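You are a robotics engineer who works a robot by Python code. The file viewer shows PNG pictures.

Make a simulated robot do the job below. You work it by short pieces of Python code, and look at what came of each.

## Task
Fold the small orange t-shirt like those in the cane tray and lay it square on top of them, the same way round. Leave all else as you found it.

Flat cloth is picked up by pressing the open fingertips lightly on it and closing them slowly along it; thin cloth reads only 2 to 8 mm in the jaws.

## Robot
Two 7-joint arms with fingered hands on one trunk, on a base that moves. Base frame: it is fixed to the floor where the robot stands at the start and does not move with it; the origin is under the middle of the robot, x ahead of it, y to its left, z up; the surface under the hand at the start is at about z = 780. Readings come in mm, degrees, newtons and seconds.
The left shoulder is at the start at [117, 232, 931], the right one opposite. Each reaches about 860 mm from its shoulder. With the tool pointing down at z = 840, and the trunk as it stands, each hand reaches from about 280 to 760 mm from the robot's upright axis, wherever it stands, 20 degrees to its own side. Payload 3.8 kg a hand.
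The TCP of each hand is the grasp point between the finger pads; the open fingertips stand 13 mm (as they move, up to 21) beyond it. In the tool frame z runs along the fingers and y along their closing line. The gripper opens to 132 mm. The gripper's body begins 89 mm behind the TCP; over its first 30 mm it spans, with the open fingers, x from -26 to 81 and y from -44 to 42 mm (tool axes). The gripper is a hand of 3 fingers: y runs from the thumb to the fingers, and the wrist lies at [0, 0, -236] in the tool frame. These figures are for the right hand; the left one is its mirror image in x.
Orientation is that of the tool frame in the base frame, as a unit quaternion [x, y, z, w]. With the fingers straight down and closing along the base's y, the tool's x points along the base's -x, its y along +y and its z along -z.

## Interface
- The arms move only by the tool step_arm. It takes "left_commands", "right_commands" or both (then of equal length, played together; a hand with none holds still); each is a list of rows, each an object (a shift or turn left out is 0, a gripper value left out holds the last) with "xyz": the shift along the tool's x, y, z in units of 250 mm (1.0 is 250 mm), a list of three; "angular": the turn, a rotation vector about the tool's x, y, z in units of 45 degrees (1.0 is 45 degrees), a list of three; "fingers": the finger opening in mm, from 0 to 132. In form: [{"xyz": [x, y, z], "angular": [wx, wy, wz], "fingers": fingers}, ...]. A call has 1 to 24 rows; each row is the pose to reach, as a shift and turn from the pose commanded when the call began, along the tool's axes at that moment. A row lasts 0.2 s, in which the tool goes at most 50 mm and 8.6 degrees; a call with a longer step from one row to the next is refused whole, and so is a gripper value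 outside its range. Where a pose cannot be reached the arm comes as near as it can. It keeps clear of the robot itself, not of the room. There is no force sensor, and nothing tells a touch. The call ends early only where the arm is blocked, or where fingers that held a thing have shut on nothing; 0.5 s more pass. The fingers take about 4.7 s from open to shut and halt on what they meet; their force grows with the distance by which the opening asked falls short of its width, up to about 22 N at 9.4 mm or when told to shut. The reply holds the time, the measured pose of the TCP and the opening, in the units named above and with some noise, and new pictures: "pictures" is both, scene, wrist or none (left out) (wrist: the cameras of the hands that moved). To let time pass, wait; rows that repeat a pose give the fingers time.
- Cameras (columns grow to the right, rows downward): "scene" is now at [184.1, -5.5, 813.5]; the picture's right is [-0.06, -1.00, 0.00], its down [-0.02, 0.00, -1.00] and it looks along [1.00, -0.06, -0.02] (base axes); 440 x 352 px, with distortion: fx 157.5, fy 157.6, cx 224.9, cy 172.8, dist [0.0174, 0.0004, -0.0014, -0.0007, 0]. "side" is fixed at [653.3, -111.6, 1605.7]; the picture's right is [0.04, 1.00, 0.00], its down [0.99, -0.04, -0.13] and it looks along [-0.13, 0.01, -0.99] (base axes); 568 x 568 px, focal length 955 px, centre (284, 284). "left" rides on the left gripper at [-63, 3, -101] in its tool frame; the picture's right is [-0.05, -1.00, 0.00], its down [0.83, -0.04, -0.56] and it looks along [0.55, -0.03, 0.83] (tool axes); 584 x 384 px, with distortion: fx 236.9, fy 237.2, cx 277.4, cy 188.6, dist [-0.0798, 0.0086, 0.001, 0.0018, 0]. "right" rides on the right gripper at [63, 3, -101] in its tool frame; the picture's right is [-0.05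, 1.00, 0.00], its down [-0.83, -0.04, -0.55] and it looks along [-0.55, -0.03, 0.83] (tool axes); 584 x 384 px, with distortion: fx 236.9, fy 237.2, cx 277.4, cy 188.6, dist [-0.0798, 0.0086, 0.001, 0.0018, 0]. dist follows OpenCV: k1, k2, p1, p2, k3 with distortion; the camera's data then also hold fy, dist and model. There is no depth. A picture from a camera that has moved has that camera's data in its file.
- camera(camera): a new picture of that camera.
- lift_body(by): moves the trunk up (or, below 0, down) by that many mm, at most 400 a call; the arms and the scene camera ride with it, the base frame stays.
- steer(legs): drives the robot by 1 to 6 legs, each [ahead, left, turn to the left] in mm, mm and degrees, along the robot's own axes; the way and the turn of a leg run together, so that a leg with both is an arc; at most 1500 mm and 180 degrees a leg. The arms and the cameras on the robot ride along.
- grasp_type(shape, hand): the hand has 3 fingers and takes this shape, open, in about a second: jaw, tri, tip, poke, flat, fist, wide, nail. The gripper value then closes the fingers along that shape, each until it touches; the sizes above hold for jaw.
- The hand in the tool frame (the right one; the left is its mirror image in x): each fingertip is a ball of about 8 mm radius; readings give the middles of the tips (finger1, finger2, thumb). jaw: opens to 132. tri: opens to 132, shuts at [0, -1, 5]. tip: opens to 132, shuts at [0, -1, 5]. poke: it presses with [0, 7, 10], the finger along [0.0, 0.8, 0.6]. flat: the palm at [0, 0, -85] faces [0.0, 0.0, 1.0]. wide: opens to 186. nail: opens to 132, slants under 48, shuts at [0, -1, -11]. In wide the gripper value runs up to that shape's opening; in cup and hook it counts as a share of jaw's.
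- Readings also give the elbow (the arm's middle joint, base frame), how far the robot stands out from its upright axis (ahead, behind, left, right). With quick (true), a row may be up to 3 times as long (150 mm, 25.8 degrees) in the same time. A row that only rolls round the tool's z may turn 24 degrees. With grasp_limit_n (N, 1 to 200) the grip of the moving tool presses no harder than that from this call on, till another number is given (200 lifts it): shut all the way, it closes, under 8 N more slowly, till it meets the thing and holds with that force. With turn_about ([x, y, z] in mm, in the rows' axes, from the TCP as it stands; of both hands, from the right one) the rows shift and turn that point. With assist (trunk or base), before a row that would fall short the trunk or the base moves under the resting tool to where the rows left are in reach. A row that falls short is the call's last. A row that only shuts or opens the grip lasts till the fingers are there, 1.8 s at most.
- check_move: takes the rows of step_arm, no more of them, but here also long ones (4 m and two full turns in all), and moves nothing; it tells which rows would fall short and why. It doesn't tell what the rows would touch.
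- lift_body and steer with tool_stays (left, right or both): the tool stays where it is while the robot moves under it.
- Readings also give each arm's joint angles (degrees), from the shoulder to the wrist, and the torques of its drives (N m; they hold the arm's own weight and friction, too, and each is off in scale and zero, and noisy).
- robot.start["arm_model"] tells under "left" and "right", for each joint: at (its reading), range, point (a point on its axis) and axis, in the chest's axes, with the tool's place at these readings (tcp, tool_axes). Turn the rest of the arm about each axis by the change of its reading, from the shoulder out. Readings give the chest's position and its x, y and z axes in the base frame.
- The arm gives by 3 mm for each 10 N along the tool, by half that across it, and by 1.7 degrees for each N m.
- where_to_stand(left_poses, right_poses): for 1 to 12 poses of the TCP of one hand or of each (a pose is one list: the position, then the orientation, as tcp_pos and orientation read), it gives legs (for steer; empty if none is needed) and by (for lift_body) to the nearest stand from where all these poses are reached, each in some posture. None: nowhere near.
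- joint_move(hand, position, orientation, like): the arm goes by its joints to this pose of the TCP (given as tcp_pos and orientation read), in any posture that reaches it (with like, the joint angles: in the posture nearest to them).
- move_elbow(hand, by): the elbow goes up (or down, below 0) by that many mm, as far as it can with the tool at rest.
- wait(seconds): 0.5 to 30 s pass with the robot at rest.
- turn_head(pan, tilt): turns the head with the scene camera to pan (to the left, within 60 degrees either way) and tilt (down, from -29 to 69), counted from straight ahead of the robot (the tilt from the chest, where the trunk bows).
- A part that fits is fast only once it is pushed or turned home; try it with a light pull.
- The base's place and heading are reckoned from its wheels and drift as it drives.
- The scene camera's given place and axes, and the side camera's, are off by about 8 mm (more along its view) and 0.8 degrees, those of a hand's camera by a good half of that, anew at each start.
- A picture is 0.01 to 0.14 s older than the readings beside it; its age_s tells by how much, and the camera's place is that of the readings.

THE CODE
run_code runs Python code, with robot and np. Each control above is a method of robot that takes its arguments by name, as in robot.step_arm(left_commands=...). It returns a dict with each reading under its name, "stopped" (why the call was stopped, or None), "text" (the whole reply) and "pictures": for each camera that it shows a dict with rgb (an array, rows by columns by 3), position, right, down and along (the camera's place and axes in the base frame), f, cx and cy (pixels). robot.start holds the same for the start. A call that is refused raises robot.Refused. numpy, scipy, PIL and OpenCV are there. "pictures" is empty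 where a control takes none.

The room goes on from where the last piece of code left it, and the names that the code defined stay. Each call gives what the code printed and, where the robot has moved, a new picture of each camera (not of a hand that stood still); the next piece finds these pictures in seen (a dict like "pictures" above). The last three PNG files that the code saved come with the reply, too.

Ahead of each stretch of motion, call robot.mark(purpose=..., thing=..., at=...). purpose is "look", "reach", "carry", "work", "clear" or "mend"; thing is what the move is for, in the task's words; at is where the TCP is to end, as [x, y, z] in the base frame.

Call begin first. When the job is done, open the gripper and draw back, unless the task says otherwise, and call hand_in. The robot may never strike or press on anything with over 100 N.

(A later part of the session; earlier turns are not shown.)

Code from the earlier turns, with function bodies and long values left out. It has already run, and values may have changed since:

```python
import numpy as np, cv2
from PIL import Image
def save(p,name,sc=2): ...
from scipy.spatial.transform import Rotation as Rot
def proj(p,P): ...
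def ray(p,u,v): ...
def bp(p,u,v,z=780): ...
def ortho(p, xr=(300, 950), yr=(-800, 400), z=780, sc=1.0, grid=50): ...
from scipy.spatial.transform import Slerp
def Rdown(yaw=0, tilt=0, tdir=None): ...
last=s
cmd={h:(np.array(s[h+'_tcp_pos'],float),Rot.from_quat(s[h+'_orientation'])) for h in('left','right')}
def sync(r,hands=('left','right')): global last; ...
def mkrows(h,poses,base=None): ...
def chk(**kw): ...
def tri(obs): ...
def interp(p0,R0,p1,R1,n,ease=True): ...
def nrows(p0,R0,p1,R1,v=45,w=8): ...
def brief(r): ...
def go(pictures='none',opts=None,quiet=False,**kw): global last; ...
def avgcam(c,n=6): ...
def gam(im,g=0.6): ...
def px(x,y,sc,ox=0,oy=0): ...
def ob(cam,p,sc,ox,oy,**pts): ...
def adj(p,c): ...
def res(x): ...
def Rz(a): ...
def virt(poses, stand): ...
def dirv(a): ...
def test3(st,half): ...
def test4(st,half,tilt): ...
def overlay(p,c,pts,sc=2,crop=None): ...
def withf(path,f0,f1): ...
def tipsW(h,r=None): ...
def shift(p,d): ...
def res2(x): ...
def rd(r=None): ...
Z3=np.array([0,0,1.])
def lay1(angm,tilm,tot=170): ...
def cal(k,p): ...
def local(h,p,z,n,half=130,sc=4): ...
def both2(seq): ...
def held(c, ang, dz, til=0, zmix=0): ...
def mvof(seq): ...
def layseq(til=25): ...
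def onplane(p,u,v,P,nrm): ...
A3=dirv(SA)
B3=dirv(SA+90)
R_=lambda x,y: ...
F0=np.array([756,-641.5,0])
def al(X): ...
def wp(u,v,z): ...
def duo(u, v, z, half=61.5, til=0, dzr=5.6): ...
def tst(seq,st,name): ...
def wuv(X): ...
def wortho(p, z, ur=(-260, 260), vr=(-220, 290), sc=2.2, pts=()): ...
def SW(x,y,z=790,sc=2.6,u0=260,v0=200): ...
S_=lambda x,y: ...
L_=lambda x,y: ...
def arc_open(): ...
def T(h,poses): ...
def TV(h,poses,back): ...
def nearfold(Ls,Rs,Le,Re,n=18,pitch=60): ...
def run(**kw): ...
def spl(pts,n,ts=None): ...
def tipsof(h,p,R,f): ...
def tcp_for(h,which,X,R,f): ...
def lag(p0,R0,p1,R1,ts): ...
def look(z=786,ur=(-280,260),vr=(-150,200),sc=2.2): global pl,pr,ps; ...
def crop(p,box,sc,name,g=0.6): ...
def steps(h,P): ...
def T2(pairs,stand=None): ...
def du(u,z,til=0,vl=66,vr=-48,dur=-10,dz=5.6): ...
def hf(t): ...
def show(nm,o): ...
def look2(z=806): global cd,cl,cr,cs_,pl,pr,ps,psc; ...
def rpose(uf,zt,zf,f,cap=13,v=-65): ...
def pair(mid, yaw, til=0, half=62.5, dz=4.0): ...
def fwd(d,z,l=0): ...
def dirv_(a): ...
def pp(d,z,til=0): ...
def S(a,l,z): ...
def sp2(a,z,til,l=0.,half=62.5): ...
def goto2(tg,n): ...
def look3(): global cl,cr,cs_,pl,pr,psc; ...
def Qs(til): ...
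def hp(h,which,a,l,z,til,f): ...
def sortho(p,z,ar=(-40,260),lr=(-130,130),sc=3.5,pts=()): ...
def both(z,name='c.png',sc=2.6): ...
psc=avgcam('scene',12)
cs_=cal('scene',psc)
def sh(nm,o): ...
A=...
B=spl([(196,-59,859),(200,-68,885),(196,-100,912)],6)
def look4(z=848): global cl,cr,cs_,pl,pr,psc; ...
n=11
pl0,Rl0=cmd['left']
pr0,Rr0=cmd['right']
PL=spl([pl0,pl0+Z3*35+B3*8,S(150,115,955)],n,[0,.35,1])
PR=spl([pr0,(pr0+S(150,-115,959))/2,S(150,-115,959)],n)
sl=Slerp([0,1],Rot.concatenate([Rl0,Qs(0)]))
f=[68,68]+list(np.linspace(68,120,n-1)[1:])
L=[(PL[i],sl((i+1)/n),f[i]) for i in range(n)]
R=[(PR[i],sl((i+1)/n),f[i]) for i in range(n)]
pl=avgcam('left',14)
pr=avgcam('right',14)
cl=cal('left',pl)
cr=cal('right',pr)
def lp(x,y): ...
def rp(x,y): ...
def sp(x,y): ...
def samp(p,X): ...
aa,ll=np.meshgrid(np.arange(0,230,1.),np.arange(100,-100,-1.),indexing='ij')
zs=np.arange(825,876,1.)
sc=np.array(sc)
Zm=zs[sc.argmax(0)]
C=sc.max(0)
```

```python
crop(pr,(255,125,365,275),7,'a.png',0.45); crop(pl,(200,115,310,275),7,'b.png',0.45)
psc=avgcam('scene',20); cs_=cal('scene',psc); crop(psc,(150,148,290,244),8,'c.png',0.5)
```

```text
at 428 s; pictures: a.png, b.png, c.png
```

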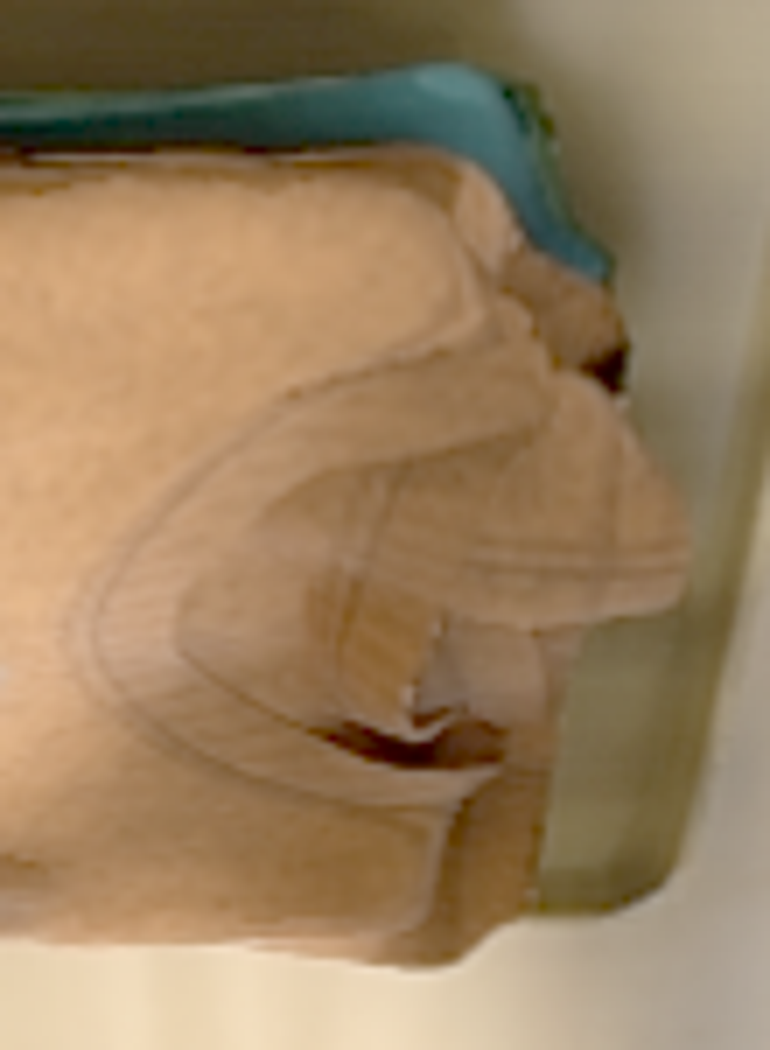

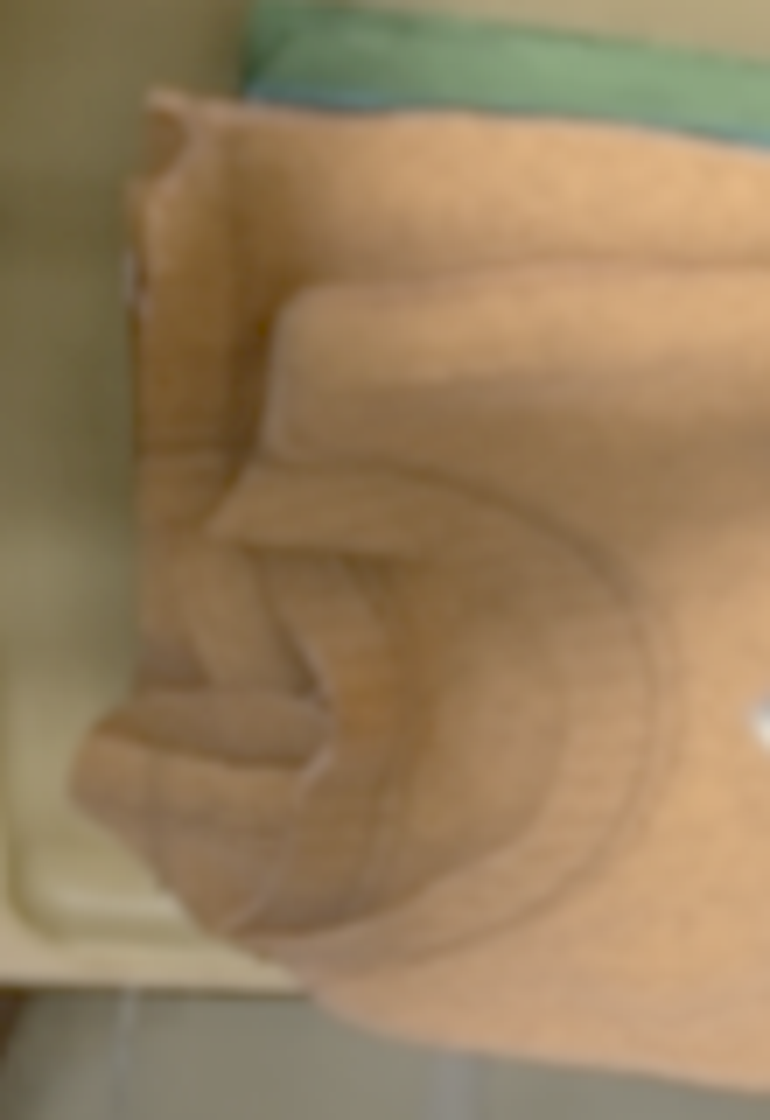

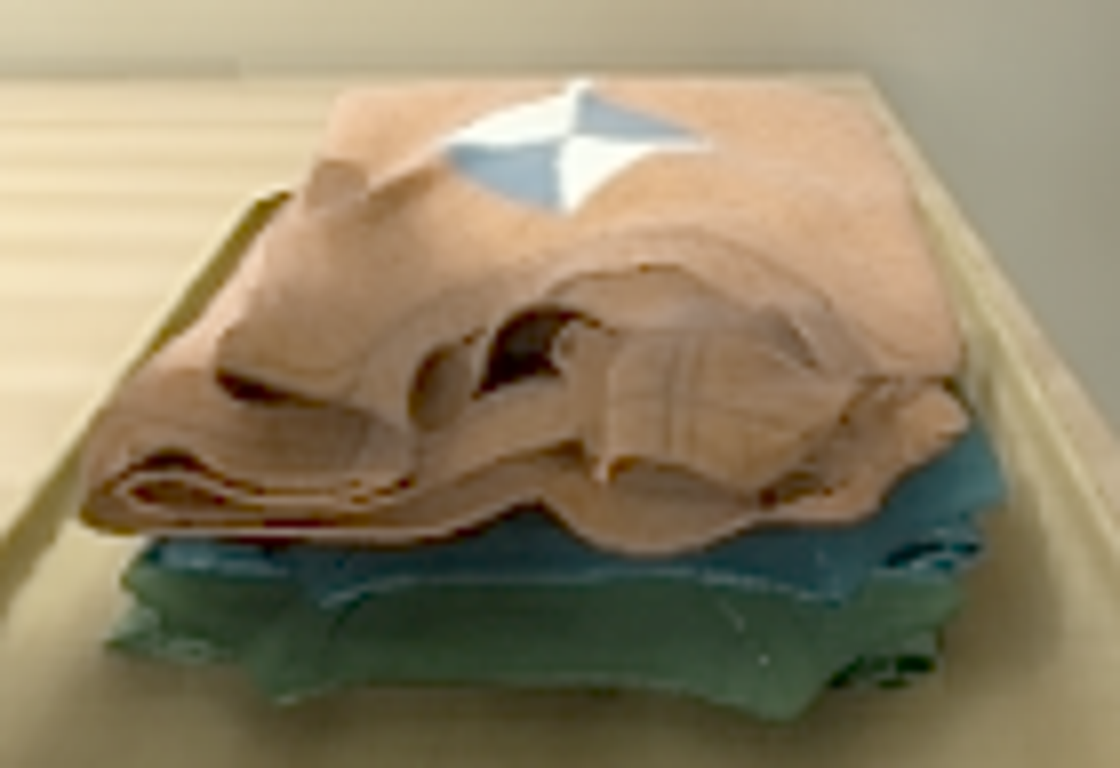

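```python
n=7
L=withf(interp(*cmd['left'],S(255,175,985),Qs(15),n),120,120); R=withf(interp(*cmd['right'],S(255,-175,989),Qs(15),n),120,120)
robot.mark(purpose='clear',thing='orange t-shirt',at=L[-1][0].round().tolist())
run(left=L,right=R); print(last['stands out'])
psc2=avgcam('scene',12); pl=avgcam('left',6); pr=avgcam('right',6); cl=cal('left',pl); cr=cal('right',pr)
crop(psc2,(110,130,330,280),5,'a.png',0.6); both(850,'b.png',3)
```

```text
[440.0, 280.0, 550.0, 530.0]
at 430 s; pictures: scene, right, left, side, a.png, b.png
```

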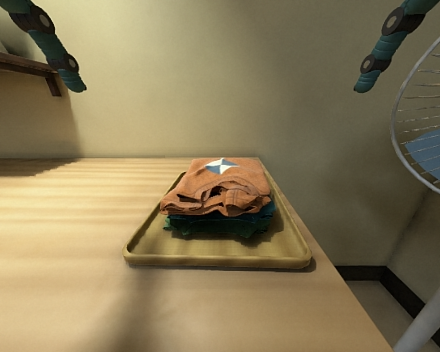

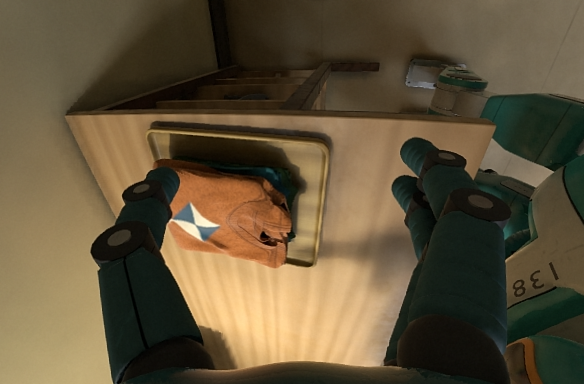

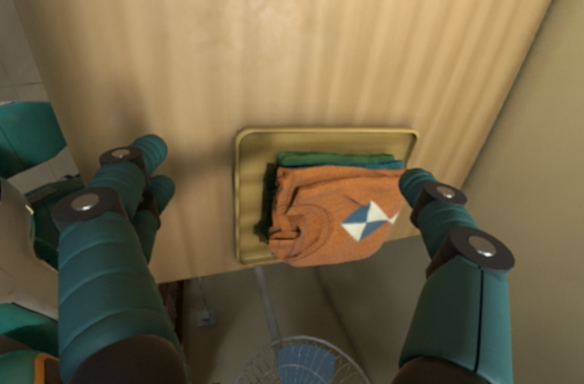

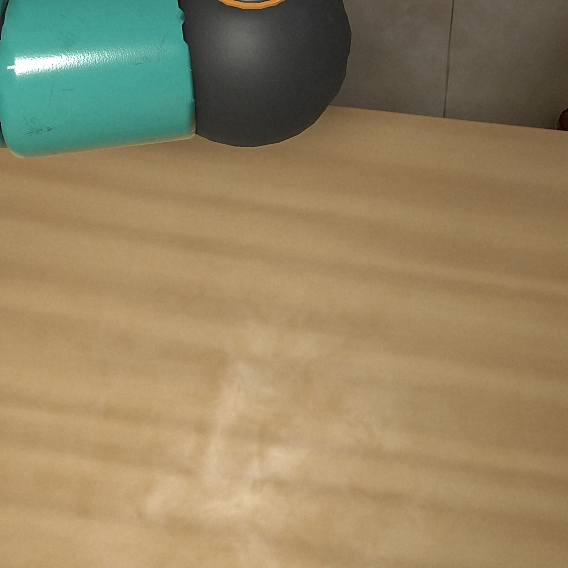

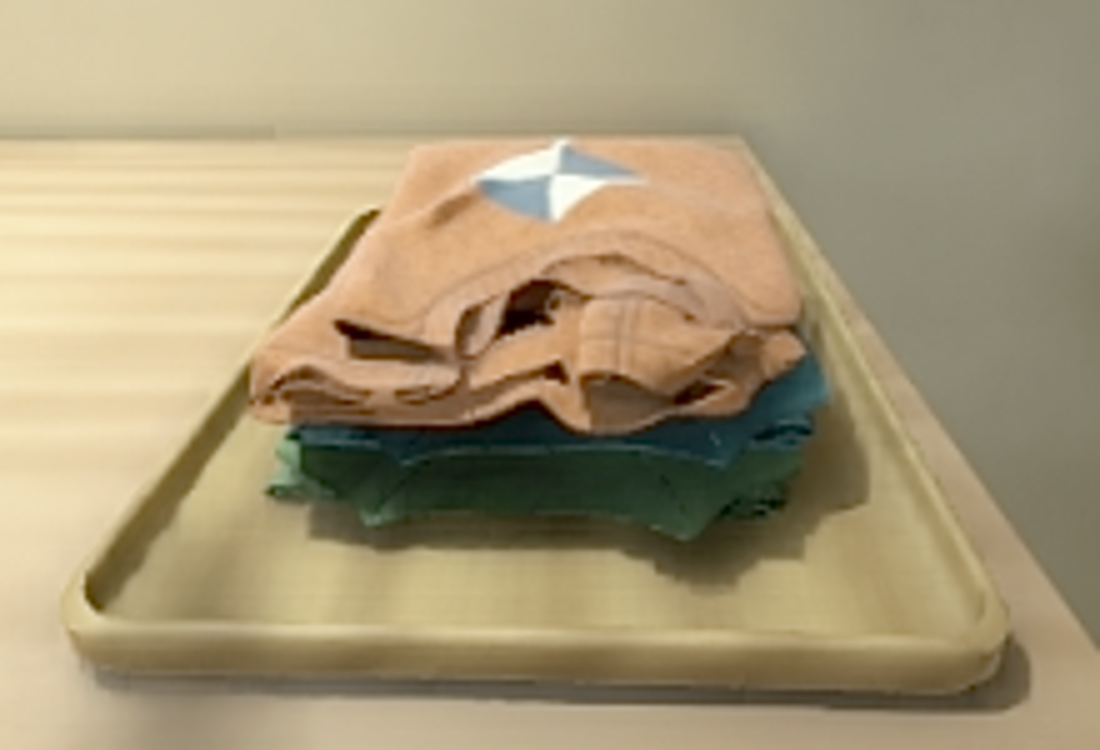

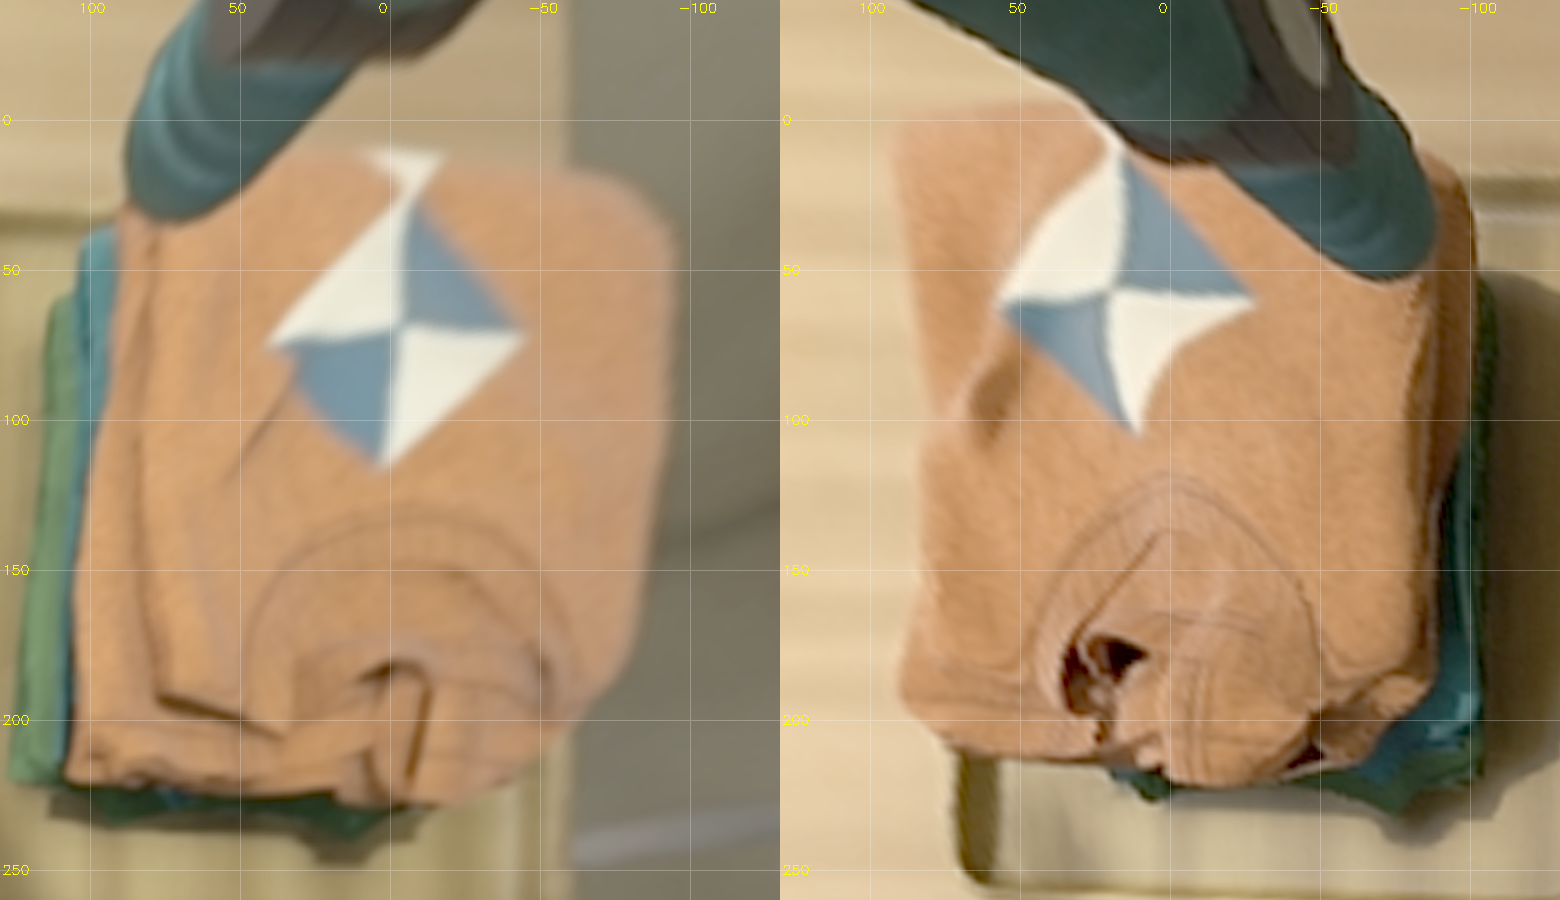

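```python
print(last['right_elbow'],last['left_elbow'],last['left_finger_gap'],last['right_finger_gap'])
a=cv2.cvtColor(psc['rgb'],cv2.COLOR_RGB2GRAY).astype(np.float32); b_=cv2.cvtColor(psc2['rgb'],cv2.COLOR_RGB2GRAY).astype(np.float32)
for nm,(x0,y0,x1,y1) in dict(fan=(385,100,440,200),shirt=(165,155,275,215),tray=(120,235,320,272)).items():
    hpf=lambda i:(i-cv2.GaussianBlur(i,(0,0),3))[y0:y1,x0:x1].copy()
    print(nm,np.round(cv2.phaseCorrelate(hpf(a),hpf(b_))[0],2))
```

```text
[342.0, -1056.0, 1243.0] [484.9, -123.1, 1196.8] 119.6 121.0
fan [-0.36 -0.3 ]
shirt [-0.09 -0.28]
tray [ 0.45 -0.1 ]
at 430 s; pictures: none, as the robot has not moved
```

Request:
hand_in()

```text
Handed in.
```

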